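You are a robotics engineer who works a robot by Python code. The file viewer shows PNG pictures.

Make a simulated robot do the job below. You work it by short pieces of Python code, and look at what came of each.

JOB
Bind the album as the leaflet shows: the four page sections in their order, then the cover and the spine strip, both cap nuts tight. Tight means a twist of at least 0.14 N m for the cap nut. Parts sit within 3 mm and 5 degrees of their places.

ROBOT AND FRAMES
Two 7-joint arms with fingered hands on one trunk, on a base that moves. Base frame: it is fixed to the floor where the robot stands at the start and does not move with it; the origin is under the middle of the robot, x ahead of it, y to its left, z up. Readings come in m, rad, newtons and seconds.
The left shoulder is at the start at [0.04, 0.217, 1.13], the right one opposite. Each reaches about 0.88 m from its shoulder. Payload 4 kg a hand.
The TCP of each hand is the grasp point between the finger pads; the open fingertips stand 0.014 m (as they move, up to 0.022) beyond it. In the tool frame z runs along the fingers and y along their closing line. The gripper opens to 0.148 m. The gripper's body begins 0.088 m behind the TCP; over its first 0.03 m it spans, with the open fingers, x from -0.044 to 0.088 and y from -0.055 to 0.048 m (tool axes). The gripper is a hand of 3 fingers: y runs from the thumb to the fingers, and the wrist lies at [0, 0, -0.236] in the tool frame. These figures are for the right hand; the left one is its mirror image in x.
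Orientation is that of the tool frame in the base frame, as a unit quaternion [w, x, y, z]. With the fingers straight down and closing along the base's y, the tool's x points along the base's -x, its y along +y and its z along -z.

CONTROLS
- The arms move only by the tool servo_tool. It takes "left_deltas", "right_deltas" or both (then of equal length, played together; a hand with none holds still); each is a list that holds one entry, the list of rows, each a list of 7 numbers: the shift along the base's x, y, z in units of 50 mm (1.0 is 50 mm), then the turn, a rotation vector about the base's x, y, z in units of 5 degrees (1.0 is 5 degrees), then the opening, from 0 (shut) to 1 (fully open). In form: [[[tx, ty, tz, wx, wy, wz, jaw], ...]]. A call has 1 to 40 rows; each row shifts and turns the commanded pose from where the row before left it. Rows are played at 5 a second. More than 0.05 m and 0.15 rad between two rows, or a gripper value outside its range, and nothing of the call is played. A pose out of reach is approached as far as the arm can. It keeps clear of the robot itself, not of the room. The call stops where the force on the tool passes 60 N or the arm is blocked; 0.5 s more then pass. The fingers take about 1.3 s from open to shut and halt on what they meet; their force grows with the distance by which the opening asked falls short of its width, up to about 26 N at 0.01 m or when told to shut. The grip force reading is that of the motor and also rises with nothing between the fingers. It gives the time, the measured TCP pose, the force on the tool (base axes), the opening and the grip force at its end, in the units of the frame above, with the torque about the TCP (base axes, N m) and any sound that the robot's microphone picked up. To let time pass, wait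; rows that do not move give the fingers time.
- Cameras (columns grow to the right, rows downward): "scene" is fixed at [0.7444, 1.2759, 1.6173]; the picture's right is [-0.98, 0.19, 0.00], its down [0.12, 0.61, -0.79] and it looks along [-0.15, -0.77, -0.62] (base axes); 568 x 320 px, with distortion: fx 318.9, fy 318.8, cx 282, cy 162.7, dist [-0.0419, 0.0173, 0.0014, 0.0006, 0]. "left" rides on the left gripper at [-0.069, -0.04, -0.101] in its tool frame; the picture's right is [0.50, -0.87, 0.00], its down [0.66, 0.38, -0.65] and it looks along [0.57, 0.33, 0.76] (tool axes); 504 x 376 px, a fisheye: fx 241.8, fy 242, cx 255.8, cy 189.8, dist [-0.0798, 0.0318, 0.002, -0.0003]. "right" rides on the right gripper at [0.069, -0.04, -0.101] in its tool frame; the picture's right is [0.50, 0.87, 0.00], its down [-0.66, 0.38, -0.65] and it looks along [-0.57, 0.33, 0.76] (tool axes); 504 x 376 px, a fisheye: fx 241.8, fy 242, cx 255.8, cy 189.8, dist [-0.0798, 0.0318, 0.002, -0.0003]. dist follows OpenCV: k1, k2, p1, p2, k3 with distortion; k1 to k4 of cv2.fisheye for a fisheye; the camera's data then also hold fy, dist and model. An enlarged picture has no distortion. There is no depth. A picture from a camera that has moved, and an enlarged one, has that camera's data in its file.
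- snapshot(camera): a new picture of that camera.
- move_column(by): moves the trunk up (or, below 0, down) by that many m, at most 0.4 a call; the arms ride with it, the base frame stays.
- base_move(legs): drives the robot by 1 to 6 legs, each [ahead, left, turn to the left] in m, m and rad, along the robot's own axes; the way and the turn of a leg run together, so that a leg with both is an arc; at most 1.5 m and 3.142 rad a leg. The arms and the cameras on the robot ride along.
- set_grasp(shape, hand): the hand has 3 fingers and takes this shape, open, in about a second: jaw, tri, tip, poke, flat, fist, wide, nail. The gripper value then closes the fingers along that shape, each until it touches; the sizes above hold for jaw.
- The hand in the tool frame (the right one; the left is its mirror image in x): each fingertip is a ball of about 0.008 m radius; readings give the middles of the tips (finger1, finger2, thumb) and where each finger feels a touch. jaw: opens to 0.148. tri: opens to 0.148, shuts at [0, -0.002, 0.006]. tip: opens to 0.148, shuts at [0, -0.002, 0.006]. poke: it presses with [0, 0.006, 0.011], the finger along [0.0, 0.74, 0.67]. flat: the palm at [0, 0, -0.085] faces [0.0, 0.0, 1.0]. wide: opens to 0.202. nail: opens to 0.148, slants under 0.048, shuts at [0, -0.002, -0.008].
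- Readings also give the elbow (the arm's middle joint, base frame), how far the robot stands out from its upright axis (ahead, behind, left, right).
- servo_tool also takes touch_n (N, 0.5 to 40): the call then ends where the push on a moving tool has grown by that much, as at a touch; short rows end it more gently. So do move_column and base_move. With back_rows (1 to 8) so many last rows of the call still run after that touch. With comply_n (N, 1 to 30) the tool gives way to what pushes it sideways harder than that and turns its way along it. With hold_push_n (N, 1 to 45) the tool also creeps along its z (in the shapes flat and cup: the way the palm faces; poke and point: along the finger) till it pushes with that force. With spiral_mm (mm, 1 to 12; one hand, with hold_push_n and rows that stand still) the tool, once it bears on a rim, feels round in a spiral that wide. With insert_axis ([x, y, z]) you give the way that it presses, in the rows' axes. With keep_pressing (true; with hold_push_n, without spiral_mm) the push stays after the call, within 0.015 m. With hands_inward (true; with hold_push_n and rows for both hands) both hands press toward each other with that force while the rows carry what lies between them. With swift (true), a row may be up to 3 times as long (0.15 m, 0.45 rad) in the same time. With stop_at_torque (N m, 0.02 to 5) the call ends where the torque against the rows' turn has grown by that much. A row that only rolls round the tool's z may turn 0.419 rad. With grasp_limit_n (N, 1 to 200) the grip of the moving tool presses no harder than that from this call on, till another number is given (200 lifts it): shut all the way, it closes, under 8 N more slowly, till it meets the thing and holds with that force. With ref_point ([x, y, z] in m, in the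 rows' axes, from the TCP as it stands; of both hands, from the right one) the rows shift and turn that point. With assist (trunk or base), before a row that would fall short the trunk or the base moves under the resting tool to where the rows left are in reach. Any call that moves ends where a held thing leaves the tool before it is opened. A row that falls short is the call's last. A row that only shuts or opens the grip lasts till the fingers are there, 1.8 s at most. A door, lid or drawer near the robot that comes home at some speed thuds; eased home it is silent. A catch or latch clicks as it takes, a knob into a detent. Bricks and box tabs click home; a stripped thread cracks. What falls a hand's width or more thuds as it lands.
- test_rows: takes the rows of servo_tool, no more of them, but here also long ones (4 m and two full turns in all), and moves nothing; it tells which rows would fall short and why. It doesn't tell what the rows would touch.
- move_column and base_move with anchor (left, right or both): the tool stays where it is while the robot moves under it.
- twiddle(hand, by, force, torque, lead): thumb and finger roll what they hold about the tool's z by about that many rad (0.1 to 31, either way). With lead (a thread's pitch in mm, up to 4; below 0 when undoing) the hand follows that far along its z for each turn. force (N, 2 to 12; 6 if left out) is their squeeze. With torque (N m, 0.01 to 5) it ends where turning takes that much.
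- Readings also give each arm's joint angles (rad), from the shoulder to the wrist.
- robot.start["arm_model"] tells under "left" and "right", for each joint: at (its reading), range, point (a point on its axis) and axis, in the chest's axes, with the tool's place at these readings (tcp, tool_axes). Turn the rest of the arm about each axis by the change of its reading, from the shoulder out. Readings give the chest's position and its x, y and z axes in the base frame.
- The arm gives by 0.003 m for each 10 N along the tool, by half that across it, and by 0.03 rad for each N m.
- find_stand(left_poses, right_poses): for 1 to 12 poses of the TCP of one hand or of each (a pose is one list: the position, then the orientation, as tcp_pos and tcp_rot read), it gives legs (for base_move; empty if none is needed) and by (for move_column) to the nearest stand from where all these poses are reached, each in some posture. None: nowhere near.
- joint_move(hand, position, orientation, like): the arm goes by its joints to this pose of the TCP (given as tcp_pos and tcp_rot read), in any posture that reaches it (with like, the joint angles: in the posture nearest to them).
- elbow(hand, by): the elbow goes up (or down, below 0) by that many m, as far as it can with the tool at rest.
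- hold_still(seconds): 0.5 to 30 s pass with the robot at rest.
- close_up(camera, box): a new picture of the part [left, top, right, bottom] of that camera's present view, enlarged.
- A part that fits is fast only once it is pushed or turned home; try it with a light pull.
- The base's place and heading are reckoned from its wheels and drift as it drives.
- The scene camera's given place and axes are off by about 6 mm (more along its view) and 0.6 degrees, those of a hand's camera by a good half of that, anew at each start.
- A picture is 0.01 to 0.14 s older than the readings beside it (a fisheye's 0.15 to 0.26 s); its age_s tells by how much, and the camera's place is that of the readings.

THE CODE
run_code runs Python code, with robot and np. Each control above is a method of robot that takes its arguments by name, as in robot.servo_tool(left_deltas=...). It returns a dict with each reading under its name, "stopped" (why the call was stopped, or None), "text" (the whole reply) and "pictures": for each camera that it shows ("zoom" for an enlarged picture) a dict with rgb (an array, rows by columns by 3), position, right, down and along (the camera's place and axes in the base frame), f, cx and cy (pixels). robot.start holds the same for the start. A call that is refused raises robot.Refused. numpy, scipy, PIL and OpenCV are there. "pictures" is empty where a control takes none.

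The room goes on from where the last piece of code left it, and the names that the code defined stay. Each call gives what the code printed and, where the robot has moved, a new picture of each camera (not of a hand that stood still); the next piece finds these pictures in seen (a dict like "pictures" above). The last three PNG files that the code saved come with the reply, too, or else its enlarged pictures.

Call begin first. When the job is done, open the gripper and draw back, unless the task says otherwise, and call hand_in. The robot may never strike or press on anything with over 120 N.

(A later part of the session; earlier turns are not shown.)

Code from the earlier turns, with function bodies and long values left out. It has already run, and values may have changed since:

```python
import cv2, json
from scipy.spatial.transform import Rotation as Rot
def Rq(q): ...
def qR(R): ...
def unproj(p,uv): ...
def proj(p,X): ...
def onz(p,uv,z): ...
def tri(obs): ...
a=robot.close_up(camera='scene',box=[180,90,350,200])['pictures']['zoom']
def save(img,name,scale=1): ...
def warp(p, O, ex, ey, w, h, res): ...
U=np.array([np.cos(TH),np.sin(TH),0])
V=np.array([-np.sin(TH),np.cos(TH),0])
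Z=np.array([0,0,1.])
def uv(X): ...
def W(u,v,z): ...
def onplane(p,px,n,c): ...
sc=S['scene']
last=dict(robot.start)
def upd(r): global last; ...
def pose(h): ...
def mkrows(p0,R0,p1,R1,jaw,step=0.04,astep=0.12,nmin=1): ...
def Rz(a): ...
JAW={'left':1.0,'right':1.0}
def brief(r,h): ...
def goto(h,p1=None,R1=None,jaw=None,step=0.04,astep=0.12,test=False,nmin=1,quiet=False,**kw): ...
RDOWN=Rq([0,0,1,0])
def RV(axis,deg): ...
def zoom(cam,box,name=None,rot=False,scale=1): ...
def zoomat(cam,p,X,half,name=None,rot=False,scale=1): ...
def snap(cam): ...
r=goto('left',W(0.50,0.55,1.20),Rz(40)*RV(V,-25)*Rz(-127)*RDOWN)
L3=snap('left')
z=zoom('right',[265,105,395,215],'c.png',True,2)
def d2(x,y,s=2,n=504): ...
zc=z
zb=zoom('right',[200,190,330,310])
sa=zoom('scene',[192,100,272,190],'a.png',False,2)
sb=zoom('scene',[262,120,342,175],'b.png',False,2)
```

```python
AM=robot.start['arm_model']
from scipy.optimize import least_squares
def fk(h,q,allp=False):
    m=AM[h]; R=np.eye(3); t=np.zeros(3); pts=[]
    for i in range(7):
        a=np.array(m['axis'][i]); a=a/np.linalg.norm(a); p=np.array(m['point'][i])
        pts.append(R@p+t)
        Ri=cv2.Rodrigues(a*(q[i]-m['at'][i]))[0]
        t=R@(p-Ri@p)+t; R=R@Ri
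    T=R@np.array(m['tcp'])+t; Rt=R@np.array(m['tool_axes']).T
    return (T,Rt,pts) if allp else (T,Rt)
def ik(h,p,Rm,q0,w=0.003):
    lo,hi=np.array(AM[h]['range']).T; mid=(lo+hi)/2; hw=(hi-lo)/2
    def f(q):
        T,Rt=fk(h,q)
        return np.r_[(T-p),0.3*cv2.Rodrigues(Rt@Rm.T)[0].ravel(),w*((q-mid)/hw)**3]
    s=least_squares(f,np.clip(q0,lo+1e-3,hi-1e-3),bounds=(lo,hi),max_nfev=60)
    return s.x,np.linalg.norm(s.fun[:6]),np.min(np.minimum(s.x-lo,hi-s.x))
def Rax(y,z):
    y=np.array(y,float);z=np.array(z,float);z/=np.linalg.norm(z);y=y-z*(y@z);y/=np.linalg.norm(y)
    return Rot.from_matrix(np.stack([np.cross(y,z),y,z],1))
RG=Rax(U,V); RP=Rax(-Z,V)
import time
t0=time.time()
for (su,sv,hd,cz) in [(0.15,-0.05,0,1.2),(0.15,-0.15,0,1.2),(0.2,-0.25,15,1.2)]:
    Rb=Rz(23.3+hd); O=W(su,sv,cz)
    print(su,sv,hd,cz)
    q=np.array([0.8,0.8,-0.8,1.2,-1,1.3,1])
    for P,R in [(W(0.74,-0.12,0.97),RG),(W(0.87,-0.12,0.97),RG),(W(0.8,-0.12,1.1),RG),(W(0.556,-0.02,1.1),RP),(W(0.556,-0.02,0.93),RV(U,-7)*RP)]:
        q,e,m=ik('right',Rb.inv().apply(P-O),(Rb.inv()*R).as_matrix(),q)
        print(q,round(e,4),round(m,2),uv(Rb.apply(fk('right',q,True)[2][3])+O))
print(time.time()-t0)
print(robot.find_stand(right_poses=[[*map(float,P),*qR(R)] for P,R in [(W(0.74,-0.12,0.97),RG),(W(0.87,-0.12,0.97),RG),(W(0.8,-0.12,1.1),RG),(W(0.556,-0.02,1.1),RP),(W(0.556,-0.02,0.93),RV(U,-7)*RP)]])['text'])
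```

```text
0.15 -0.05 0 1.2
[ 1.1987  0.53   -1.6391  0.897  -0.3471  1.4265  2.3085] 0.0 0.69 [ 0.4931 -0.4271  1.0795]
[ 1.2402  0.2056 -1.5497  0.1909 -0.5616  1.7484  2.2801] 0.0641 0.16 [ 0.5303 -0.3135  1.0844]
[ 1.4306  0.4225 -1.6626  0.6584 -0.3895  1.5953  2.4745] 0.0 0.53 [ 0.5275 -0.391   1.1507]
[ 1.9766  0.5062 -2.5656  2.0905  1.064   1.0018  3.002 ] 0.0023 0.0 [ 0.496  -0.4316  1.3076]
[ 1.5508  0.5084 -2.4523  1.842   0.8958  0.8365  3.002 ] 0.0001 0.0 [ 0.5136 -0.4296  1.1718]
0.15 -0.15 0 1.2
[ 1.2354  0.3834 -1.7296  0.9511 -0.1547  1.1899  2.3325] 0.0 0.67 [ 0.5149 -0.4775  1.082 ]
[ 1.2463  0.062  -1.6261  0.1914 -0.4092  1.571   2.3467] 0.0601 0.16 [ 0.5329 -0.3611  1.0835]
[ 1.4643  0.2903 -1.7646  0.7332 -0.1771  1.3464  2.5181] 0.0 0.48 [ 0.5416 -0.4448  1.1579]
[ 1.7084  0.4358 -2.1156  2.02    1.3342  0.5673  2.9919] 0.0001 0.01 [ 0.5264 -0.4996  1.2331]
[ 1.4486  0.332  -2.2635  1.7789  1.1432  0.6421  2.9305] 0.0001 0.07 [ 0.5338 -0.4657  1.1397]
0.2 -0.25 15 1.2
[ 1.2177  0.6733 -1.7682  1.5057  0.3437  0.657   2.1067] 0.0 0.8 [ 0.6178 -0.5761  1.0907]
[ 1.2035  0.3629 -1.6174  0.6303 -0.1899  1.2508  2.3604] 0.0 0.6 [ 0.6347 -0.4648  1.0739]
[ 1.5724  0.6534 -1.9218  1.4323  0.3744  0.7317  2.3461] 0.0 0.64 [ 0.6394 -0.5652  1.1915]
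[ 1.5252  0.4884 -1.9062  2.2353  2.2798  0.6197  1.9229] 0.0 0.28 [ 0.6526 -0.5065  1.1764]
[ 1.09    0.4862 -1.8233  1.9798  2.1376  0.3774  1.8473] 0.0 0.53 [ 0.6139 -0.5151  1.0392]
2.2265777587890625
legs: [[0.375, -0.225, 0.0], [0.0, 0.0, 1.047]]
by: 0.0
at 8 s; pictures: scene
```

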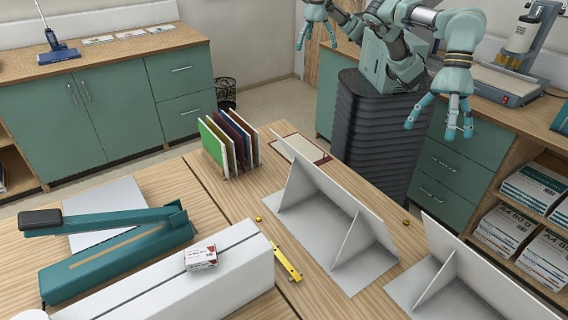

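```python
def fkj(h,q):
    m=AM[h]; R=np.eye(3); t=np.zeros(3); pts=[];axs=[]
    for i in range(7):
        a=np.array(m['axis'][i]); a=a/np.linalg.norm(a); p=np.array(m['point'][i])
        pts.append(R@p+t); axs.append(R@a)
        Ri=cv2.Rodrigues(a*(q[i]-m['at'][i]))[0]
        t=R@(p-Ri@p)+t; R=R@Ri
    T=R@np.array(m['tcp'])+t; Rt=R@np.array(m['tool_axes']).T
    pts=np.array(pts);axs=np.array(axs)
    return T,Rt,np.vstack([np.cross(axs,T-pts).T,0.3*axs.T]),pts
def ik2(h,p,Rm,q0,n=40):
    lo,hi=np.array(AM[h]['range']).T; mid=(lo+hi)/2; hw=(hi-lo)/2; q=np.array(q0,float)
    for it in range(n):
        T,Rt,J,pts=fkj(h,q)
        e=np.r_[p-T,0.3*cv2.Rodrigues(Rm@Rt.T)[0].ravel()]
        Jp=J.T@np.linalg.inv(J@J.T+1e-4*np.eye(6))
        dq=Jp@e+(np.eye(7)-Jp@J)@(-0.3*((q-mid)/hw)**3)*(it<n-5)
        dq*=min(1,0.3/np.abs(dq).max())
        q=np.clip(q+dq,lo,hi)
    return q,np.linalg.norm(e),np.min(np.minimum(q-lo,hi-q)),pts
PL=[(W(0.74,-0.12,0.97),RG),(W(0.87,-0.12,0.97),RG),(W(0.8,-0.12,1.1),RG),(W(0.6,-0.12,1.1),RV(V,45)*RG),(W(0.556,-0.02,1.05),RP),(W(0.556,-0.02,0.92),RV(U,-7)*RP),(W(0.556,-0.1,0.93),RV(U,-7)*RP)]
for (su,sv,hd,cz) in [(0.22,-0.33,37,1.13),(0.22,-0.33,37,1.25),(0.22,-0.33,20,1.13),(0.17,-0.2,30,1.13),(0.17,-0.2,45,1.13),(0.17,-0.2,45,1.25)]:
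    Rb=Rz(23.3+hd); O=W(su,sv,cz)
    print(su,sv,hd,cz)
    q=np.array([0.8,0.8,-0.8,1.2,-1,1.3,1])
    for P,R in PL:
        q,e,m,pts=ik2('right',Rb.inv().apply(P-O),(Rb.inv()*R).as_matrix(),q)
        print(q.round(2),round(e,4),round(m,2),uv(Rb.apply(pts[3])+O))
```

```text
0.22 -0.33 37 1.13
[ 1.    1.08 -1.37  1.96  0.95  0.21  1.73] 0.0 0.55 [ 0.7017 -0.6261  1.0288]
[ 1.34  0.97 -1.74  1.41  0.39  0.67  2.24] 0.0 0.76 [ 0.7301 -0.5747  1.0726]
[ 1.75  1.1  -1.92  1.85  0.76  0.32  2.23] 0.0 0.65 [ 0.72   -0.6178  1.1544]
[ 0.51  0.43 -0.17  2.51  1.35 -1.34  2.92] 0.024 0.0 [ 0.6206 -0.4877  0.8541]
[ 0.31 -0.4  -0.02  2.41  1.3  -1.87  3.  ] 0.0626 0.0 [ 0.4034 -0.2924  0.8185]
[ 0.1  -0.07 -0.23  2.25  1.13 -1.33  2.97] 0.0 0.03 [ 0.4127 -0.4159  0.7718]
[-0.    0.07 -0.11  2.45  1.31 -1.39  3.  ] 0.015 0.0 [ 0.4195 -0.4835  0.7663]
0.22 -0.33 37 1.25
[ 0.76  0.95 -1.35  1.7   0.6   0.45  1.76] 0.0 0.81 [ 0.6832 -0.6043  1.0841]
[ 1.02  0.82 -1.55  1.12  0.22  0.87  2.12] 0.0 0.88 [ 0.7132 -0.5404  1.1091]
[ 1.28  1.06 -1.67  1.75  0.67  0.42  2.02] 0.0 0.77 [ 0.7193 -0.6076  1.1899]
[ 0.12  0.43 -0.2   2.42  1.28 -0.96  2.34] 0.0 0.1 [ 0.5234 -0.5564  0.9214]
[ 0.07 -0.03 -0.26  2.21  1.17 -1.11  2.82] 0.0 0.18 [ 0.4137 -0.4342  0.889 ]
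[-0.02  0.08 -0.34  1.95  1.22 -0.83  2.49] 0.0 0.48 [ 0.4104 -0.4838  0.8854]
[-0.15  0.27 -0.29  2.13  1.32 -0.8   2.51] 0.0 0.38 [ 0.4149 -0.5666  0.8955]
0.22 -0.33 20 1.13
[ 1.33  0.67 -1.73  1.71  0.77  0.36  1.93] 0.0 0.81 [ 0.6746 -0.6144  1.0527]
[ 1.4   0.48 -1.82  1.04  0.24  0.85  2.37] 0.0 0.63 [ 0.6883 -0.5452  1.0656]
[ 1.75  0.63 -1.97  1.57  0.71  0.51  2.28] 0.0 0.6 [ 0.6842 -0.5989  1.1742]
[ 0.69  0.29 -0.52  2.33  1.33 -1.16  2.75] 0.0 0.19 [ 0.5911 -0.5213  0.8752]
[ 0.34 -0.39 -0.34  2.17  1.24 -1.62  3.  ] 0.0396 0.0 [ 0.415  -0.3414  0.8244]
[ 0.24 -0.11 -0.53  2.03  1.16 -1.23  2.92] 0.0 0.08 [ 0.4156 -0.4327  0.7864]
[ 0.19  0.07 -0.45  2.24  1.3  -1.28  3.  ] 0.0058 0.0 [ 0.4251 -0.5018  0.7778]
0.17 -0.2 30 1.13
[ 1.2   1.19 -1.62  1.77  0.26  0.63  2.26] 0.0 0.74 [ 0.6059 -0.5793  1.0704]
[ 1.28  0.94 -1.63  1.09 -0.05  1.09  2.43] 0.0 0.58 [ 0.6473 -0.4975  1.0615]
[ 1.72  1.16 -1.89  1.62  0.12  0.72  2.65] 0.0 0.36 [ 0.621  -0.5649  1.1476]
[ 1.42  1.4  -1.54  2.43  1.34  0.06  2.46] 0.0009 0.08 [ 0.5671 -0.6324  1.1164]
[ 1.47  1.   -1.82  2.46  2.39  0.54  1.79] 0.0 0.05 [ 0.6463 -0.5149  1.1024]
[ 1.11  0.96 -1.75  2.3   2.25  0.44  1.73] 0.0 0.21 [ 0.631  -0.5125  1.0235]
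[ 0.8   1.23 -1.42  2.39  2.09  0.2   1.95] 0.0 0.12 [ 0.5744 -0.6039  1.0283]
0.17 -0.2 45 1.13
[ 0.17  1.56 -0.72  1.93  0.49  0.72  1.96] 0.0 0.59 [ 0.6264 -0.5688  1.1104]
[ 0.91  1.35 -1.27  1.33 -0.    1.02  2.38] 0.0 0.62 [ 0.6617 -0.5122  1.0708]
[ 0.53  1.6  -0.66  1.8   0.02  0.68  2.73] 0.0 0.27 [ 0.6253 -0.5709  1.1357]
[ 0.32  1.98 -0.82  2.51  1.28  0.67  2.13] 0.0316 0.0 [ 0.5779 -0.5869  1.2567]
[ 1.03  1.38 -1.4   2.51  2.48  0.57  1.59] 0.0771 0.0 [ 0.661  -0.517   1.0836]
[ 0.66  1.26 -1.37  2.46  2.17  0.53  1.65] 0.0 0.06 [ 0.6531 -0.505   1.0236]
[ 0.16  1.53 -1.03  2.51  1.58  0.53  2.18] 0.0014 0.0 [ 0.6226 -0.5708  1.0911]
0.17 -0.2 45 1.25
[ 0.31  1.33 -1.03  1.67  0.36  0.88  1.81] 0.0 0.85 [ 0.6308 -0.5411  1.1481]
[ 0.72  1.14 -1.26  1.02 -0.01  1.24  2.12] 0.0 0.88 [ 0.664  -0.4674  1.1221]
[ 0.66  1.49 -1.09  1.69  0.22  0.8   2.26] 0.0 0.75 [ 0.638  -0.5527  1.214 ]
[ 0.16  1.68 -0.98  2.43  1.12  0.71  1.89] 0.0 0.09 [ 0.6183 -0.578   1.2681]
[ 0.36  1.21 -1.07  2.41  1.91  0.46  1.86] 0.0 0.1 [ 0.6325 -0.5171  1.1123]
[ 0.17  1.06 -1.04  2.13  1.54  0.35  2.14] 0.0 0.39 [ 0.601  -0.509   1.0534]
[ 0.22  1.3  -1.3   2.19  1.15  0.64  2.38] 0.0 0.33 [ 0.6183 -0.5469  1.1286]
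at 8 s; pictures: none, as the robot has not moved
```

```python
t0=time.time()
res=[]
for su,sv in [(0.17,-0.05),(0.17,-0.12),(0.17,-0.2),(0.2,-0.28),(0.12,-0.2)]:
  for hd in (-10,5,20):
    for cz in (1.05,1.15,1.25):
        Rb=Rz(23.3+hd); O=W(su,sv,cz); q=np.array([1.2,0.5,-1.6,0.9,-0.3,1.4,2.3]); ms=[];q6=[]
        for P,R in PL[:6]:
            q,e,m,pts=ik2('right',Rb.inv().apply(P-O),(Rb.inv()*R).as_matrix(),q,25)
            ms.append(m if e<0.002 else -e); q6.append(q[5])
        res.append((min(ms),su,sv,hd,cz,np.round(ms,2),np.round(q6,2),q.round(2)))
res.sort(key=lambda x:-x[0])
for x in res[:14]: print(*x)
print(time.time()-t0)
r=goto('left',W(0.50,0.45,1.20),Rz(-127)*RDOWN,jaw=0.05)
print(r['left_fingertips'])
z=zoomat('scene',sc,W(0.5,0.45,1.25),40,'a.png',False,2)
```

```text
0.20691633675067767 0.17 -0.2 20 1.15 [0.75 0.58 0.46 0.21 0.21 0.38] [0.71 1.27 0.82 0.22 0.43 0.31] [ 1.13  0.75 -1.76  2.14  2.18  0.31  1.88]
0.19779318735117846 0.2 -0.28 20 1.25 [0.92 0.45 0.71 0.29 0.2  0.56] [ 0.65  1.31  0.67 -0.52 -0.96 -0.72] [ 0.21  0.21 -0.68  1.82  1.41 -0.72  2.45]
0.14807710616299818 0.17 -0.2 20 1.05 [0.61 0.44 0.3  0.21 0.15 0.21] [0.63 1.14 0.83 0.22 0.47 0.46] [ 1.55  0.75 -1.95  2.3   2.37  0.46  1.9 ]
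0.035772850050407534 0.12 -0.2 20 1.05 [0.52 0.15 0.2  0.04 0.32 0.38] [0.8  1.68 1.01 0.46 0.23 0.22] [ 1.48  0.79 -1.82  2.14  2.28  0.22  2.13]
-0.003559273160871685 0.17 -0.12 20 1.15 [ 0.67  0.6   0.37 -0.    0.12  0.29] [0.88 1.43 0.97 0.44 0.19 0.02] [ 0.83  0.99 -1.42  2.22  2.01  0.02  2.09]
-0.011409517912825762 0.17 -0.2 20 1.25 [ 0.85 -0.01  0.56  0.33  0.37  0.63] [ 0.87  1.56  0.87  0.36  0.22 -0.2 ] [ 0.49  0.64 -1.14  1.88  1.88 -0.2   2.06]
-0.012073003568754476 0.17 -0.12 20 1.25 [ 0.83 -0.01  0.51  0.26  0.29  0.31] [1.03 1.72 1.04 0.53 0.34 0.51] [ 1.03  0.86 -1.97  1.96  1.09  0.51  2.69]
-0.01979105054813173 0.17 -0.05 20 1.25 [ 0.85 -0.02  0.52 -0.    0.06  0.17] [1.22 1.8  1.23 0.73 0.56 0.66] [ 1.1   1.01 -2.12  1.98  0.83  0.66  2.83]
-0.020117762764656884 0.12 -0.2 20 1.15 [ 0.66 -0.02  0.38  0.28  0.37  0.53] [0.88 1.46 1.01 0.44 0.17 0.02] [ 1.    0.76 -1.51  1.98  2.06  0.02  2.14]
-0.02359322293675686 0.17 -0.12 5 1.15 [ 0.63 -0.02  0.39  0.21  0.08  0.16] [1.01 1.58 1.14 0.65 0.27 0.42] [ 1.41  0.61 -2.1   2.03  1.25  0.42  2.84]
-0.02501852852311375 0.2 -0.28 5 1.15 [ 0.72 -0.01  0.5   0.4  -0.03  0.2 ] [ 0.66  1.32  0.8  -0.54 -1.19 -0.98] [ 0.42  0.02 -0.81  1.87  1.36 -0.98  2.8 ]
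-0.026035637396423245 0.17 -0.2 5 1.15 [ 0.67 -0.03  0.42  0.41  0.42  0.58] [0.86 1.45 1.01 0.47 0.2  0.06] [ 1.13  0.47 -1.7   1.94  2.08  0.06  2.12]
-0.03140105218395985 0.17 -0.05 5 1.15 [ 0.61 -0.03  0.38  0.   -0.01  0.04] [1.18 1.74 1.32 0.81 0.71 0.64] [ 1.57  0.72 -2.36  2.07  1.    0.64  2.96]
-0.04563857348377508 0.2 -0.28 5 1.25 [ 0.71 -0.05  0.58  0.5   0.63  0.63] [ 0.82  1.35  0.86  0.16  0.25 -0.12] [ 0.76  0.23 -1.5   1.63  1.86 -0.12  2.11]
3.1679179668426514
left t 10.4 stop: None uvz [0.5003 0.4492 1.1994] F [-0.8, -0.2, -1.1] T [0.01, 0.0, -0.03] w 0.0274 g 0.0
[[-0.0139, 0.0079, 0.0066], [0.0141, 0.0084, 0.0064], [0.0005, -0.0267, 0.0058]]
at 11 s; pictures: scene, left, a.png
```

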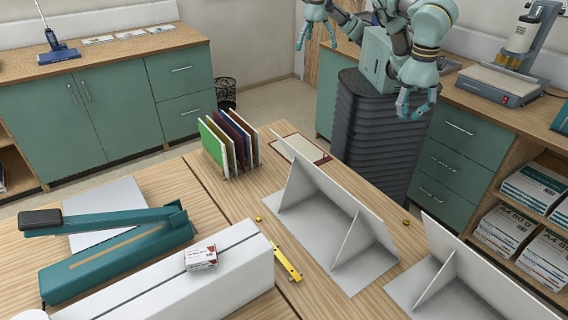

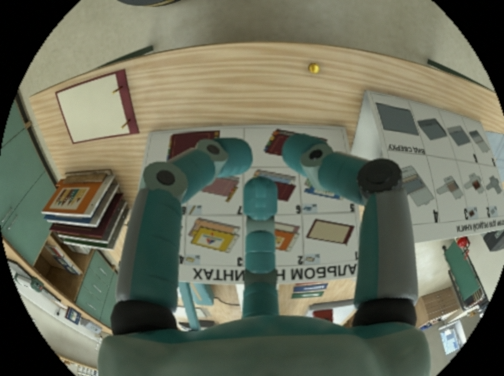

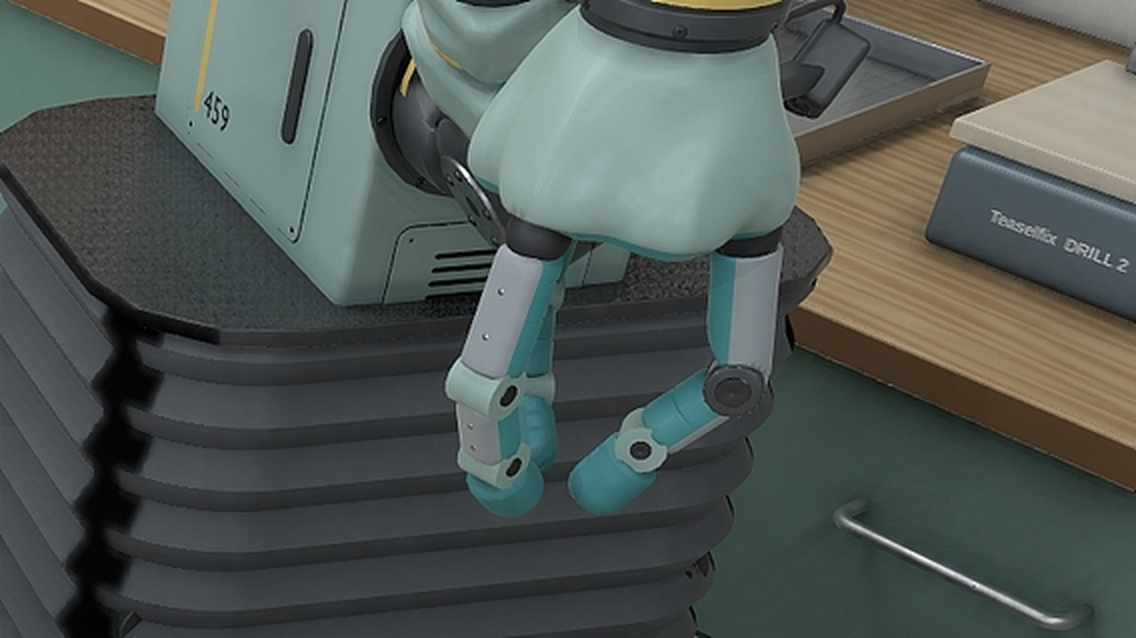

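```python
r=goto('left',None,None,jaw=1.0,nmin=2)
def drive_to(u,v,hd):
    x,y,h=last['robot x, y, heading']; T=W(u,v,0)
    d=Rot.from_euler('z',-h).apply(T-np.array([x,y,0])); dh=np.radians(23.3+hd)-h
    return [[float(d[0]),float(d[1]),0.0],[0.0,0.0,float(dh)]]
legs=drive_to(0.16,-0.2,18); print(legs)
r=upd(robot.base_move(legs=legs)); print(r['text'])
```

```text
left t 12.5 stop: None uvz [0.5004 0.4494 1.1992] F [0.3, 0.7, 0.4] T [-0.02, 0.0, 0.0] w 0.1457 g 0.1
[[0.2270952716415096, -0.11714803991405541, 0.0], [0.0, 0.0, 0.7228209810736581]]
time_s: 16.6
left_tcp_pos: [0.0446, 0.531, 1.2006]
left_tcp_rot: [-0.002, 0.684, 0.73, 0.0]
left_force: [0.5, -0.1, 0.7]
left_wrist_torque: [-0.02, 0.0, 0.01]
left_width: 0.1457
left_finger_force: 0.1
left_shape: jaw
left_fingertips: [[-0.0715, 0.041, 0.0057], [0.0709, 0.0411, 0.0059], [0.0007, -0.0816, 0.0065]]
left_joint angles: [2.531, 0.237, 1.628, 1.295, -0.014, 1.906, 0.377]
left_elbow: [0.1913, 0.2945, 1.4154]
right_tcp_pos: [0.4993, 0.1572, 1.2009]
right_tcp_rot: [-0.002, -0.347, 0.938, -0.001]
right_force: [0.0, -0.1, -0.6]
right_wrist_torque: [0.0, 0.0, -0.01]
right_width: 0.1478
right_finger_force: 0.0
right_shape: jaw
right_fingertips: [[0.0707, 0.0415, 0.0057], [-0.0713, 0.0407, 0.0057], [-0.0005, -0.082, 0.006]]
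right_joint angles: [2.178, 0.122, -1.368, 1.478, -1.854, 2.363, 2.197]
right_elbow: [0.6367, -0.0704, 1.341]
trunk travel left (down, up): [-0.3, 0.206]
robot x, y, heading: [0.2306, -0.1145, 0.713]
stands out: [0.465, 0.276, 0.672, 0.295]
chest position: [0.2311, -0.1104, 1.1286]
chest axes: [[0.7568, 0.6536, -0.004], [-0.6536, 0.7568, -0.0013], [0.0021, 0.0036, 1.0]]
at 17 s; pictures: scene, right, left
```

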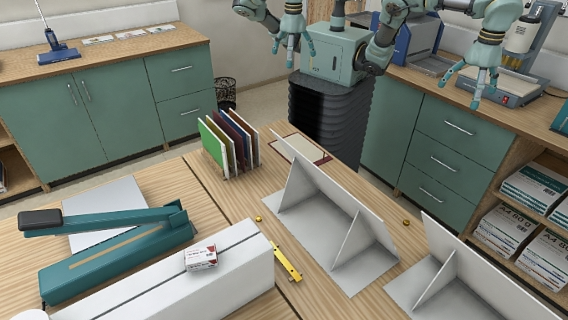

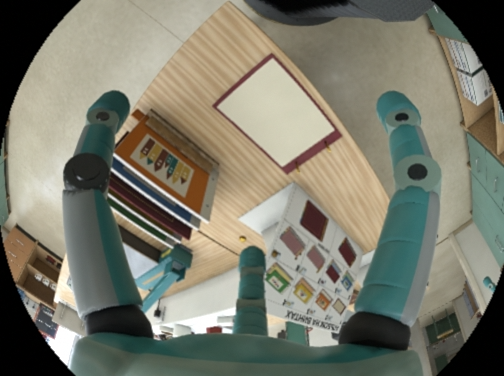

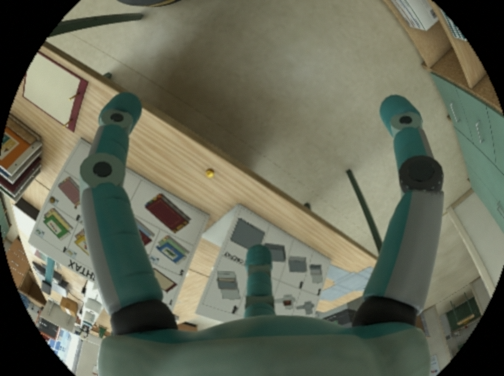

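```python
from scipy.ndimage import map_coordinates, gaussian_filter
def zoom3(cam,p,X,margin=12):
    px=proj(p,X); lo=px.min(0)-margin; hi=px.max(0)+margin
    H,Wd=p['rgb'].shape[:2]
    box=[max(0,lo[0]),max(0,lo[1]),min(Wd,hi[0]+1),min(H,hi[1]+1)]
    z=zoom(cam,box); z['tcp']=pose(cam) if cam!='scene' else None; z['cam']=cam
    return z
def paper_corners(z,guess):
    g=z['rgb'].astype(float); G=gaussian_filter(g[...,1],0.7)
    c=proj(z,guess); cen=c.mean(0).astype(int)
    ref=np.median(g[cen[1]-8:cen[1]+8,cen[0]-8:cen[0]+8].reshape(-1,3),0)
    m=(G>0.68*ref[1]).astype(np.uint8)
    n,lab=cv2.connectedComponents(cv2.erode(m,np.ones((3,3)))); mm=(lab==lab[cen[1],cen[0]]).astype(np.uint8)
    cnt=max(cv2.findContours(mm,cv2.RETR_EXTERNAL,cv2.CHAIN_APPROX_NONE)[0],key=len)
    q=cv2.approxPolyDP(cv2.convexHull(cnt),12,True).reshape(-1,2).astype(float)
    if len(q)!=4: return None
    q=np.array([q[np.argmin(np.linalg.norm(q-q.mean(0)-(ci-c.mean(0)),axis=1))] for ci in c])
    lines=[]
    for i in range(4):
        A,B=q[i],q[(i+1)%4]; d=(B-A)/np.linalg.norm(B-A); nn=np.array([-d[1],d[0]])
        if nn@(q.mean(0)-A)<0: nn=-nn
        pts=[]; s=np.arange(-6,6.01,0.25)
        for t in np.linspace(0.08,0.92,50):
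            P=A+t*(B-A); xy=P+s[:,None]*nn
            pr=map_coordinates(G,[xy[:,1],xy[:,0]],order=1); gr=np.gradient(pr); k=np.argmax(gr)
            w=np.clip(gr-0.5*gr[k],0,None)*(np.abs(np.arange(len(s))-k)<10); pts.append(P+nn*(w@s)/w.sum())
        vx,vy,x0,y0=cv2.fitLine(np.array(pts,np.float32),cv2.DIST_HUBER,0,0.01,0.01).ravel()
        lines.append(np.cross([x0,y0,1],[x0+vx,y0+vy,1]).astype(float))
    out=[]
    for i in range(4):
        x=np.cross(lines[i-1],lines[i]); out.append(x[:2]/x[2])
    return np.array(out)
PAP=onz(zc,[d2(413,265),d2(919,308),d2(843,661),d2(243,600)],0.869); print(uv(PAP))
CAM={'right':(np.array([0.069,-0.04,-0.101]),np.array([[0.5,0.866,0],[-0.657,0.379,0.0],[0,0,0]]))}
def camtool(h,p):
    T,R=pose(h); return R.inv().apply(p['position']-T),R.inv().apply(np.array([p['right'],p['down'],p['along']]))
CAM['right']=camtool('right',seen['right']); CAM['left']=camtool('left',seen['left']); print(CAM)
def lookpose(h,target,campos,fwd,up_deg=15):
    # camera at campos; target appears up_deg above the picture's centre; picture-down points about along fwd
    a=np.array(target)-campos; a/=np.linalg.norm(a); d=np.array(fwd)-a*(a@fwd); d/=np.linalg.norm(d); r=np.cross(d,a)
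    t=np.radians(up_deg); al=a*np.cos(t)+d*np.sin(t); dn=d*np.cos(t)-a*np.sin(t)
    R=Rot.from_matrix(np.stack([r,dn,al],1)@CAM[h][1])
    return campos-R.apply(CAM[h][0]),R
views=[]
def paperview(h):
    p=snap(h); z=zoom3(h,p,PAP,16); c=paper_corners(z,PAP)
    if c is not None: views.append((z,c)); print(uv(onz(z,c,0.869)).round(4).tolist())
    else: print('no quad')
    return z
z=paperview('right'); save(z['rgb'],'a.png')
def az(d): return np.cos(np.radians(d))*U+np.sin(np.radians(d))*V
C0=PAP.mean(0)
for cp,a_ in [(W(0.45,0.0,1.2),20),(W(0.55,-0.1,1.2),70),(W(0.45,0.1,1.25),-30)]:
    P,R=lookpose('right',C0,cp,az(a_),20); print(uv(P),uv(R.apply([0,0,1]))); goto('right',P,R,test=True)
```

```text
[[ 0.6276  0.1591  0.869 ]
 [ 0.6294 -0.0371  0.869 ]
 [ 0.4868 -0.0392  0.869 ]
 [ 0.4849  0.1566  0.869 ]]
{'right': (array([ 0.0679, -0.0403, -0.0995]), array([[ 0.5026,  0.8645, -0.0002],
       [-0.6545,  0.3804, -0.6534],
       [-0.5648,  0.3285,  0.757 ]])), 'left': (array([-0.0678, -0.0416, -0.1001]), array([[ 0.5021, -0.8648,  0.0029],
       [ 0.6559,  0.3785, -0.6532],
       [ 0.5638,  0.3298,  0.7572]]))}
[[0.631, 0.1527, 0.869], [0.6324, -0.0419, 0.869], [0.4899, -0.0429, 0.869], [0.4881, 0.1523, 0.869]]
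[0.5208 0.0328 1.0997] [-0.032   0.051  -0.9982]
every row is in reach
right fingertips at the last pose, as now bent (base frame): [[0.386, 0.258, 1.1], [0.524, 0.291, 1.094], [0.483, 0.155, 1.091]]
[ 0.5658 -0.015   1.107 ] [-0.1119  0.1101 -0.9876]
every row is in reach
right fingertips at the last pose, as now bent (base frame): [[0.456, 0.164, 1.11], [0.52, 0.29, 1.108], [0.596, 0.172, 1.089]]
[0.5147 0.0695 1.145 ] [-0.0406  0.08   -0.996 ]
right hand would fall short: row 11, 12 (row 11: joint 6, 7 at its end (1 is at the shoulder); short by 0.005 m and 0.052 rad; another posture of the arm reaches the last pose; with assist the robot looks for a place from which the rows are in reach)
right fingertips at the last pose, as now bent (base frame): [[0.412, 0.341, 1.146], [0.526, 0.257, 1.134], [0.396, 0.2, 1.139]]
at 17 s; pictures: scene, a.png
```

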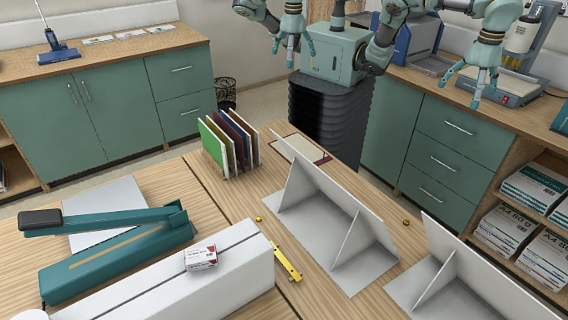

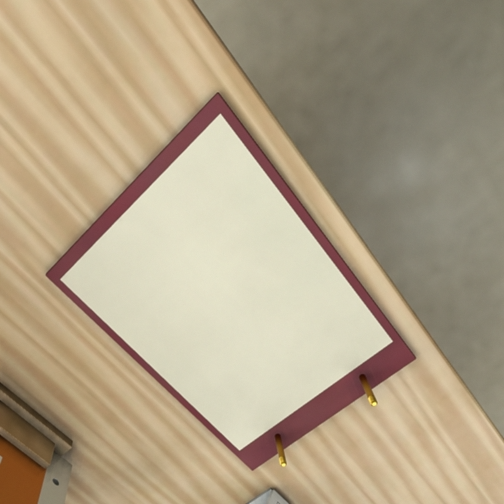

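```python
ims=[]
for cp,a_ in [(W(0.45,0.0,1.2),20),(W(0.55,-0.1,1.2),70),(W(0.66,-0.08,1.22),120),(W(0.55,-0.2,1.15),90),(W(0.38,-0.1,1.15),40)]:
    P,R=lookpose('right',C0,cp,az(a_),20)
    r=goto('right',P,R,nmin=4)
    if r['stopped']: break
    robot.hold_still(seconds=0.5)
    z=paperview('right'); ims.append(z['rgb']); print(camtool('right',z)[0], last['right_joint angles'])
save(np.hstack([cv2.resize(i,(300,300)) for i in ims]),'a.png')
```

```text
right t 18.9 stop: None uvz [0.5185 0.0327 1.1013] F [-0.2, 0.3, 0.2] T [0.01, -0.01, 0.04] w 0.1478 g 0.1
[[0.6303, 0.156, 0.869], [0.6314, -0.0389, 0.869], [0.4888, -0.0402, 0.869], [0.487, 0.1551, 0.869]]
[ 0.0688 -0.0391 -0.1012] [1.918, -0.044, -1.325, 1.459, -2.009, 2.199, 2.866]
right t 21.6 stop: None uvz [ 0.5672 -0.0148  1.1086] F [-0.1, -0.3, -0.4] T [0.01, 0.0, 0.01] w 0.1478 g 0.1
[[0.6338, 0.1518, 0.869], [0.6357, -0.0415, 0.869], [0.4933, -0.0427, 0.869], [0.4913, 0.1515, 0.869]]
[ 0.0676 -0.04   -0.0992] [1.93, 0.15, -1.384, 1.487, -1.852, 2.096, 1.904]
right t 24.3 stop: None uvz [ 0.6101 -0.0075  1.1272] F [0.0, 0.4, 1.1] T [-0.05, 0.0, 0.02] w 0.1478 g 0.0
[[0.6365, 0.1531, 0.869], [0.6384, -0.041, 0.869], [0.4946, -0.0425, 0.869], [0.493, 0.1524, 0.869]]
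[ 0.0695 -0.0415 -0.1006] [2.046, 0.077, -1.569, 1.21, -1.772, 2.129, 0.773]
right t 26.6 stop: None uvz [ 0.5505 -0.0894  1.086 ] F [-0.3, -0.1, 0.5] T [0.03, -0.02, 0.02] w 0.1478 g 0.1
[[0.6335, 0.1481, 0.869], [0.6363, -0.0439, 0.869], [0.4944, -0.045, 0.869], [0.4918, 0.1479, 0.869]]
[ 0.0669 -0.0418 -0.1007] [1.789, 0.48, -1.203, 2.065, -1.93, 1.861, 1.895]
right t 29.3 stop: None uvz [ 0.4619 -0.03    1.0838] F [0.2, -0.2, 0.9] T [0.0, 0.01, 0.03] w 0.1478 g 0.1
[[0.6283, 0.1529, 0.869], [0.6299, -0.0406, 0.869], [0.4888, -0.0422, 0.869], [0.4866, 0.152, 0.869]]
[ 0.0686 -0.039  -0.1   ] [1.862, 0.056, -1.185, 2.124, -2.241, 2.21, 3.03]
at 30 s; pictures: scene, right, a.png
```

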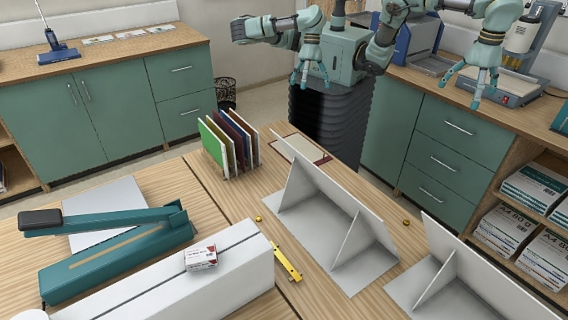

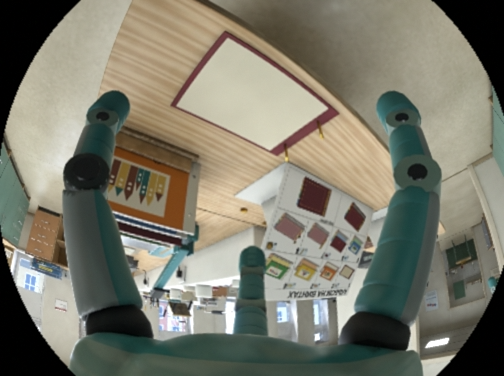

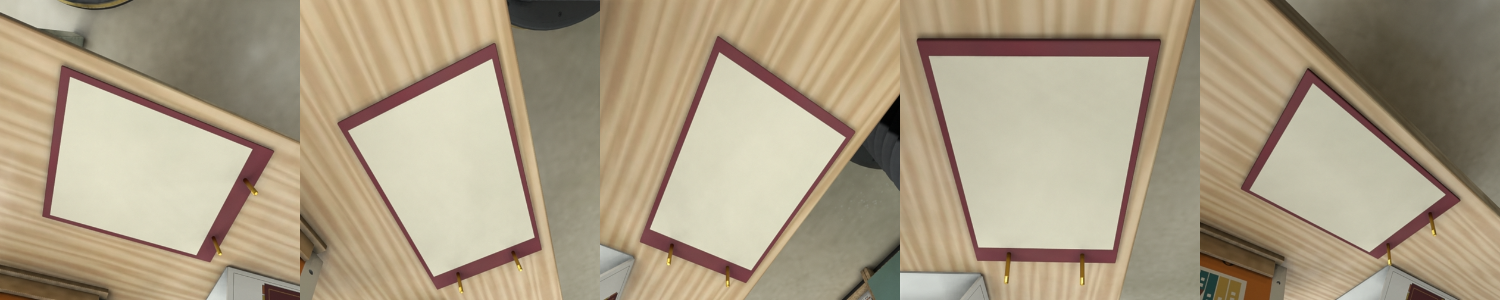

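```python
CAL={'right':np.zeros(6),'left':np.zeros(6),'scene':np.zeros(6)}
def corr(p,c):
    M=np.array([p['right'],p['down'],p['along']]); Uu,_,Vt=np.linalg.svd(M); M=Uu@Vt
    M2=cv2.Rodrigues(np.array(c[3:6],float))[0].T@M
    q=dict(p); q['position']=p['position']+c[:3]@M; q['right'],q['down'],q['along']=M2; return q
def fromtcp(p):
    T,R=p['tcp']; h=p['cam']; q=dict(p); q['position']=T+R.apply(CAM[h][0]); q['right'],q['down'],q['along']=R.apply(CAM[h][1]); return q
def rect(x):
    cu,cv_,cz,yaw,a,b=x; e1=Rz(yaw).apply(U); e2=Rz(yaw).apply(V); c=W(cu,cv_,cz)
    return np.array([c+e1*a/2+e2*b/2,c+e1*a/2-e2*b/2,c-e1*a/2-e2*b/2,c-e1*a/2+e2*b/2])
def fitcal(usetcp=False):
    def f(x):
        X=rect(x[:6]); out=[]
        for z,c in views:
            k=x[6:12] if z['cam']=='right' else x[12:18]
            zz=corr(fromtcp(z) if usetcp else z,k)
            out.append(((proj(zz,X)-c)/z['f']*0.33*1000).ravel())
        pri=np.r_[x[6:9]/0.004,x[9:12]/0.007,x[12:15]/0.004,x[15:18]/0.007]*0.5
        return np.r_[np.concatenate(out),pri]
    s=least_squares(f,np.r_[0.56,0.056,0.869,0.5,0.142,0.195,np.zeros(12)],x_scale=0.01)
    print('rect',s.x[:6],'\nR',s.x[6:12],'\nL',s.x[12:18],'rms mm',np.sqrt(np.mean(s.fun[:-12]**2)))
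    print(s.fun[:-12].reshape(-1,8).round(2))
    return s.x
x1=fitcal(); x2=fitcal(True)
for i in range(3):
    r=robot.hold_still(seconds=0.5); p=snap('right'); print(r['right_tcp_pos'],r['right_tcp_rot'],p['position'],p['along'])
print(last['right_tcp_pos'],last['right_tcp_rot'])
```

```text
rect [0.5637 0.0599 0.8645 0.5065 0.1465 0.1996] 
R [ 0.003   0.0019 -0.003  -0.005  -0.0057 -0.0042] 
L [0. 0. 0. 0. 0. 0.] rms mm 0.43574519997305733
[[ 0.22  0.46 -0.28  0.38  0.08 -0.13  0.36  0.3 ]
 [-0.17 -0.13  0.16  0.18 -0.03  0.79 -0.6   0.42]
 [ 0.7   0.1   0.46 -0.22  0.88 -0.68  0.69 -0.06]
 [-0.48 -0.25 -0.67 -0.16 -0.92 -0.3  -0.67 -0.56]
 [ 0.16  0.29  0.56  0.4   0.71  0.41  0.08  0.1 ]
 [-0.2  -0.31 -0.48 -0.2  -0.38 -0.44 -0.32 -0.2 ]]
rect [0.5624 0.0595 0.8623 0.7158 0.1458 0.1987] 
R [ 0.003  -0.0002 -0.0011 -0.0046 -0.0038 -0.0035] 
L [0. 0. 0. 0. 0. 0.] rms mm 0.5277187553466308
[[ 0.37  0.04 -0.18  0.43 -0.37 -0.1   0.11 -0.3 ]
 [-0.32  0.02 -0.45  0.25 -0.46  0.3  -0.58  0.41]
 [-0.78 -0.4  -0.35 -0.81 -0.21  0.06 -1.17 -0.05]
 [ 0.53  0.08  0.39 -0.1   0.2  -0.44  0.31 -0.27]
 [-0.27  0.7  -0.58  0.78 -0.32  0.5  -0.31  0.43]
 [ 1.04 -0.17  0.86 -0.15  1.3  -0.75  1.19 -0.32]]
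[0.4359, 0.1553, 1.0838] [0.106, -0.279, 0.945, 0.135] [0.3888 0.0582 1.1515] [ 0.3796  0.7835 -0.4918]
[0.4359, 0.1553, 1.0838] [0.106, -0.279, 0.945, 0.135] [0.3888 0.0582 1.1515] [ 0.3796  0.7835 -0.4918]
[0.4359, 0.1553, 1.0838] [0.106, -0.279, 0.945, 0.135] [0.3888 0.0582 1.1515] [ 0.3796  0.7835 -0.4918]
[0.4361, 0.1552, 1.0838] [0.106, -0.277, 0.945, 0.134]
at 31 s; pictures: scene
```

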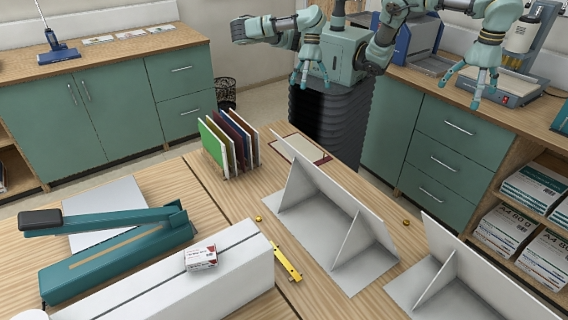

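```python
CAL['right']=x1[6:12].copy()
def path(h,wps,jaw=None,test=False,step=0.04,astep=0.12,**kw):
    p,R=pose(h); rows=[]
    if jaw is None: jaw=JAW[h]
    for P,Q in wps:
        rows+=mkrows(p,R,P,Q,jaw,step if not test else 0.1,astep if not test else 0.3); p,R=np.array(P),Q
    if test:
        print(len(rows),robot.test_rows(**{h+'_deltas':[rows[:40]]})['text']); return
    JAW[h]=jaw
    for i in range(0,len(rows),40):
        r=upd(robot.servo_tool(**{h+'_deltas':[rows[i:i+40]]},**kw))
        if r['stopped']: break
    brief(r,h); print('   q',r[h+'_joint angles'],'elbow',uv(r[h+'_elbow']))
    p1,R1=pose(h); e=np.linalg.norm(p-p1); ea=np.degrees((R*R1.inv()).magnitude())
    if e>0.003 or ea>1.5: print('   off by',uv(p1-p),round(ea,1),'deg')
    return r
wps=[(W(0.62,-0.15,1.13),Rax(U,V-Z)),(W(0.74,-0.22,1.0),RG)]
path('right',wps,test=True)
path('right',wps+[(W(0.74,-0.12,0.95),RG),(W(0.74,-0.14,1.05),RG),(W(0.6,-0.1,1.05),RV(V,45)*RG),(W(0.56,0.0,1.0),RP),(W(0.56,0.0,0.92),RV(U,-10)*RP)],test=True)
path('right',wps+[(W(0.87,-0.22,0.95),RG),(W(0.87,-0.12,0.95),RG)],test=True)
```

```text
10 right hand would fall short: row 4, 5, 6, 7, 8, 9 (row 4: joint 6, 7 at its end (1 is at the shoulder); short by 0.013 m and 0.122 rad; another posture of the arm reaches the last pose; with assist the robot looks for a place from which the rows are in reach)
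right fingertips at the last pose, as now bent (base frame): [[0.801, 0.113, 1.071], [0.802, 0.113, 0.929], [0.688, 0.064, 0.999]]
21 right hand would fall short: row 4, 5, 6, 7, 8, 9, 15, 16, 17, 18, 19, 20, 21 (row 4: joint 6, 7 at its end (1 is at the shoulder); short by 0.013 m and 0.122 rad; another posture of the arm reaches the last pose; with assist the robot looks for a place from which the rows are in reach)
right fingertips at the last pose, as now bent (base frame): [[0.58, 0.249, 0.878], [0.449, 0.192, 0.878], [0.505, 0.24, 0.999]]
13 right hand would fall short: row 4, 5, 6, 7, 8, 9 (row 4: joint 6, 7 at its end (1 is at the shoulder); short by 0.013 m and 0.122 rad; another posture of the arm reaches the last pose; with assist the robot looks for a place from which the rows are in reach)
right fingertips at the last pose, as now bent (base frame): [[0.881, 0.256, 1.021], [0.881, 0.256, 0.879], [0.768, 0.207, 0.949]]
at 31 s; pictures: scene
```

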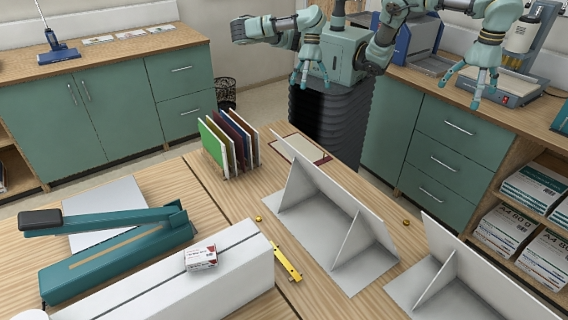

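```python
def chest():
    return np.array(last['chest position'],float),np.array(last['chest axes'],float)
def ikw(h,P,R,q,n=40,dz=0):
    O,A=chest(); O=O+dz*Z
    q,e,m,pts=ik2(h,A@(np.array(P)-O),A@R.as_matrix(),q,n); return q,e,m,uv(A.T@pts[3]+O)
O,A=chest(); T,Rt=fk('right',last['right_joint angles']); print(A.T@T+O,pose('right')[0]); print(A.T@Rt-pose('right')[1].as_matrix())
seq=[(W(0.74,-0.22,0.97),RG),(W(0.74,-0.12,0.95),RG),(W(0.74,-0.14,1.05),RG),(W(0.68,-0.12,1.05),RV(V,22)*RG),(W(0.62,-0.1,1.05),RV(V,45)*RG),(W(0.59,-0.05,1.02),RV(V,68)*RG),(W(0.56,0.0,1.0),RP),(W(0.56,0.0,0.92),RV(U,-10)*RP),(W(0.56,-0.1,0.93),RV(U,-10)*RP)]
for dz in (0,0.1):
  for q in ([1.2,0.5,-1.6,0.9,-0.3,1.4,2.3],[1.2,0.5,-1.6,0.9,-2.7,-1.4,-0.8]):
    print(dz)
    for P,R in seq:
        q,e,m,el=ikw('right',P,R,q,dz=dz); print(q.round(2),round(e,4),round(m,2),el)
```

```text
[0.4333 0.1498 1.0865] [0.4361 0.1552 1.0838]
[[ 0.0002 -0.0003 -0.0003]
 [ 0.0007 -0.0009  0.0032]
 [-0.0015  0.0028  0.001 ]]
0
[ 1.29  1.07 -1.68  1.56 -0.02  0.95  2.38] 0.0 0.62 [ 0.543  -0.6255  1.0721]
[ 1.33  0.85 -1.79  1.54  0.24  0.76  2.24] 0.0 0.76 [ 0.5859 -0.5592  1.0636]
[ 1.62  0.94 -1.92  1.67  0.28  0.72  2.41] 0.0 0.6 [ 0.5774 -0.5869  1.1338]
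[ 1.71  0.96 -2.05  1.93  0.65  0.55  2.48] 0.0 0.52 [ 0.5727 -0.5932  1.1507]
[ 1.64  0.98 -1.96  2.15  1.08  0.35  2.5 ] 0.0 0.36 [ 0.5708 -0.597   1.1357]
[ 1.24  0.86 -1.56  2.19  2.    0.11  1.96] 0.0 0.33 [ 0.58   -0.5634  1.0486]
[ 1.31  0.7  -1.73  2.19  2.22  0.35  1.97] 0.0 0.32 [ 0.6051 -0.5069  1.0494]
[ 1.34  0.65 -1.91  2.12  2.28  0.36  1.9 ] 0.0 0.39 [ 0.611  -0.4909  1.0529]
[ 1.2   0.98 -1.73  2.26  2.13  0.11  2.08] 0.0 0.26 [ 0.5549 -0.6014  1.045 ]
0
[ 1.48  1.04 -1.98  1.56 -2.44 -1.   -0.4 ] 0.0 0.42 [ 0.5539 -0.6179  1.1008]
[ 1.47  0.82 -2.03  1.54 -2.25 -0.84 -0.65] 0.0 0.54 [ 0.5961 -0.5484  1.0922]
[ 1.72  0.92 -2.07  1.67 -2.33 -0.76 -0.47] 0.0 0.5 [ 0.5806 -0.5805  1.1534]
[ 1.7   0.96 -2.04  1.93 -2.22 -0.54 -0.37] 0.0 0.53 [ 0.5725 -0.5937  1.1494]
[ 1.57  0.99 -1.87  2.15 -1.98 -0.3  -0.4 ] 0.0 0.36 [ 0.5684 -0.6003  1.1235]
[ 1.22  0.86 -1.53  2.19 -0.99 -0.09 -1.24] 0.0 0.33 [ 0.5784 -0.5638  1.0436]
[ 1.21  0.7  -1.6   2.19 -0.52 -0.28 -1.29] 0.0 0.32 [ 0.5966 -0.5115  1.025 ]
[ 1.23  0.67 -1.75  2.12 -0.39 -0.28 -1.43] 0.0 0.39 [ 0.6001 -0.5011  1.0248]
[ 1.16  0.98 -1.68  2.26 -0.72 -0.08 -1.27] 0.0 0.26 [ 0.5512 -0.6032  1.0377]
0.1
[ 1.01  0.95 -1.55  1.34 -0.11  1.09  2.22] 0.0 0.79 [ 0.543  -0.5984  1.1075]
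[ 1.06  0.75 -1.64  1.29  0.06  0.91  2.16] 0.0 0.84 [ 0.5743 -0.5321  1.0896]
[ 1.32  0.89 -1.78  1.54  0.19  0.8   2.26] 0.0 0.74 [ 0.5781 -0.5732  1.1634]
[ 1.39  0.92 -1.93  1.8   0.54  0.63  2.35] 0.0 0.64 [ 0.5764 -0.5811  1.1786]
[ 1.36  0.92 -1.93  2.02  0.9   0.48  2.4 ] 0.0 0.5 [ 0.5736 -0.5833  1.1709]
[ 1.19  0.8  -1.81  2.02  1.2   0.39  2.46] 0.0 0.5 [ 0.5813 -0.5455  1.1224]
[ 0.8   0.65 -1.36  2.    1.97  0.02  2.06] 0.0 0.51 [ 0.541  -0.5136  1.0212]
[ 0.9   0.63 -1.6   1.9   2.03  0.1   1.99] 0.0 0.62 [ 0.5578 -0.5008  1.0373]
[ 0.48  0.84 -1.06  2.03  1.99 -0.31  2.1 ] 0.0 0.48 [ 0.4719 -0.5949  1.006 ]
0.1
[ 1.24  0.93 -1.94  1.34 -2.35 -1.16 -0.52] 0.0 0.51 [ 0.5643 -0.587   1.143 ]
[ 1.24  0.71 -1.99  1.29 -2.22 -1.01 -0.69] 0.0 0.57 [ 0.5947 -0.5171  1.1257]
[ 1.47  0.86 -2.03  1.54 -2.28 -0.87 -0.61] 0.0 0.54 [ 0.589  -0.5625  1.1926]
[ 1.44  0.91 -2.    1.8  -2.2  -0.66 -0.51] 0.0 0.57 [ 0.58   -0.5774  1.1875]
[ 1.33  0.93 -1.89  2.02 -2.04 -0.46 -0.47] 0.0 0.5 [ 0.5712 -0.5853  1.1655]
[ 1.13  0.81 -1.73  2.02 -1.83 -0.33 -0.45] 0.0 0.5 [ 0.5748 -0.5495  1.1106]
[ 0.8   0.65 -1.36  2.   -1.17 -0.02 -1.05] 0.0 0.51 [ 0.5411 -0.5136  1.0213]
[ 0.88  0.63 -1.58  1.9  -0.97 -0.08 -1.21] 0.0 0.62 [ 0.5551 -0.5018  1.0338]
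[ 0.52  0.86 -1.11  2.03 -1.24  0.27 -1.24] 0.0 0.48 [ 0.4785 -0.596   1.0131]
at 31 s; pictures: none, as the robot has not moved
```

```python
r=upd(robot.move_column(by=0.06)); brief(r,'right')
r=goto('right',W(0.55,-0.25,1.2),Rz(70)*RDOWN)
q,e,m,el=ikw('right',W(0.72,-0.28,1.15),RG,[1.3,0.95,-1.95,1.4,-2.35,-1.1,-0.5]); print(q,e,m,el)
r=upd(robot.joint_move(hand='right',position=list(map(float,W(0.72,-0.28,1.15))),orientation=qR(RG),like=list(map(float,q))))
brief(r,'right'); print(r['right_joint angles'],r['chest position'])
path('right',seq,test=True)
path('right',[(W(0.87,-0.22,0.95),RG),(W(0.87,-0.12,0.95),RG)],test=True)
```

```text
right t 32.8 stop: None uvz [ 0.4602 -0.0305  1.1433] F [-0.1, 0.6, -0.1] T [0.0, 0.0, 0.01] w 0.1478 g 0.0
right t 34.8 stop: None uvz [ 0.5505 -0.2518  1.1984] F [-0.9, 0.8, -0.9] T [0.02, -0.03, 0.0] w 0.1478 g 0.0
[ 1.675   1.2792 -1.8279  1.7177 -2.7306 -0.9838  0.0481] 2.5618028859995122e-14 0.13176837531119112 [ 0.497  -0.6783  1.1937]
right t 40.9 stop: None uvz [ 0.7202 -0.2804  1.1507] F [-0.5, 0.5, -0.9] T [0.02, -0.02, 0.01] w 0.1478 g 0.0
[1.604, 1.299, -1.74, 1.735, -2.765, -0.977, 0.066] [0.233, -0.1128, 1.1908]
17 every row is in reach
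right fingertips at the last pose, as now bent (base frame): [[0.619, 0.157, 0.888], [0.489, 0.1, 0.888], [0.545, 0.148, 1.009]]
4 every row is in reach
right fingertips at the last pose, as now bent (base frame): [[0.881, 0.256, 1.02], [0.882, 0.255, 0.878], [0.768, 0.207, 0.949]]
at 41 s; pictures: scene, right, left
```

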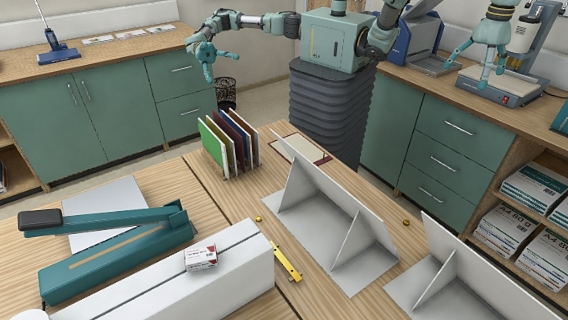

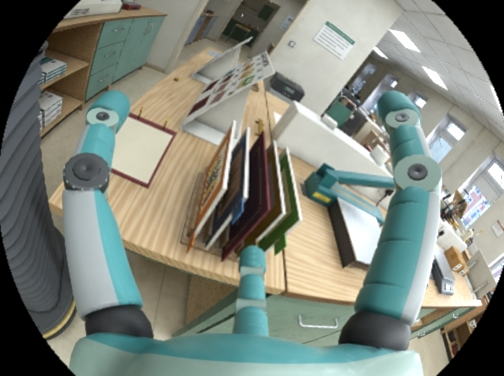

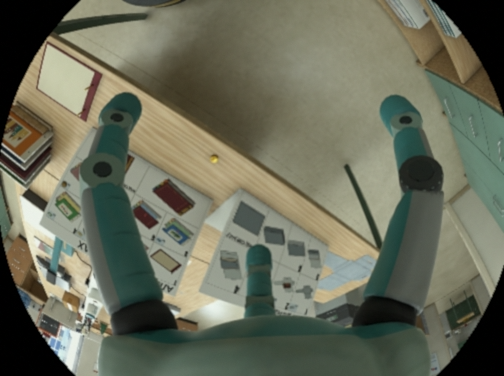

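```python
cands=[(W(0.42,0.15,1.22),-30),(W(0.52,0.25,1.2),-80),(W(0.40,0.02,1.2),10),(W(0.56,0.10,1.24),-120),(W(0.45,0.3,1.15),-65)]
wp=[]
for cp,a_ in cands:
    P,R=lookpose('left',C0,cp,az(a_),20); print(uv(P),uv(R.apply([0,0,1]))); wp.append((P,R))
path('left',wp,test=True)
```

```text
[0.493  0.103  1.1261] [ 0.052  -0.0578 -0.997 ]
[0.5358 0.1563 1.1145] [ 0.0422 -0.1612 -0.986 ]
[0.4867 0.037  1.1076] [ 0.0832  0.0541 -0.9951]
[0.5382 0.0544 1.1226] [ 0.1734  0.2029 -0.9637]
[0.4948 0.1978 1.0876] [ 0.1501 -0.349  -0.925 ]
26 left hand would fall short: row 5, 6, 7, 8, 9, 10, 11, 12, 13, 14, 15, 16, 17, 18, 19, 20, 21, 22, 23, 24, 25 (row 5: the arm would meet the robot's body; short by 0.095 m and 0.244 rad; another posture of the arm reaches the last pose; with assist the robot looks for a place from which the rows are in reach)
left fingertips at the last pose, as now bent (base frame): [[0.301, 0.348, 1.068], [0.434, 0.327, 1.114], [0.395, 0.455, 1.066]]
at 41 s; pictures: scene
```

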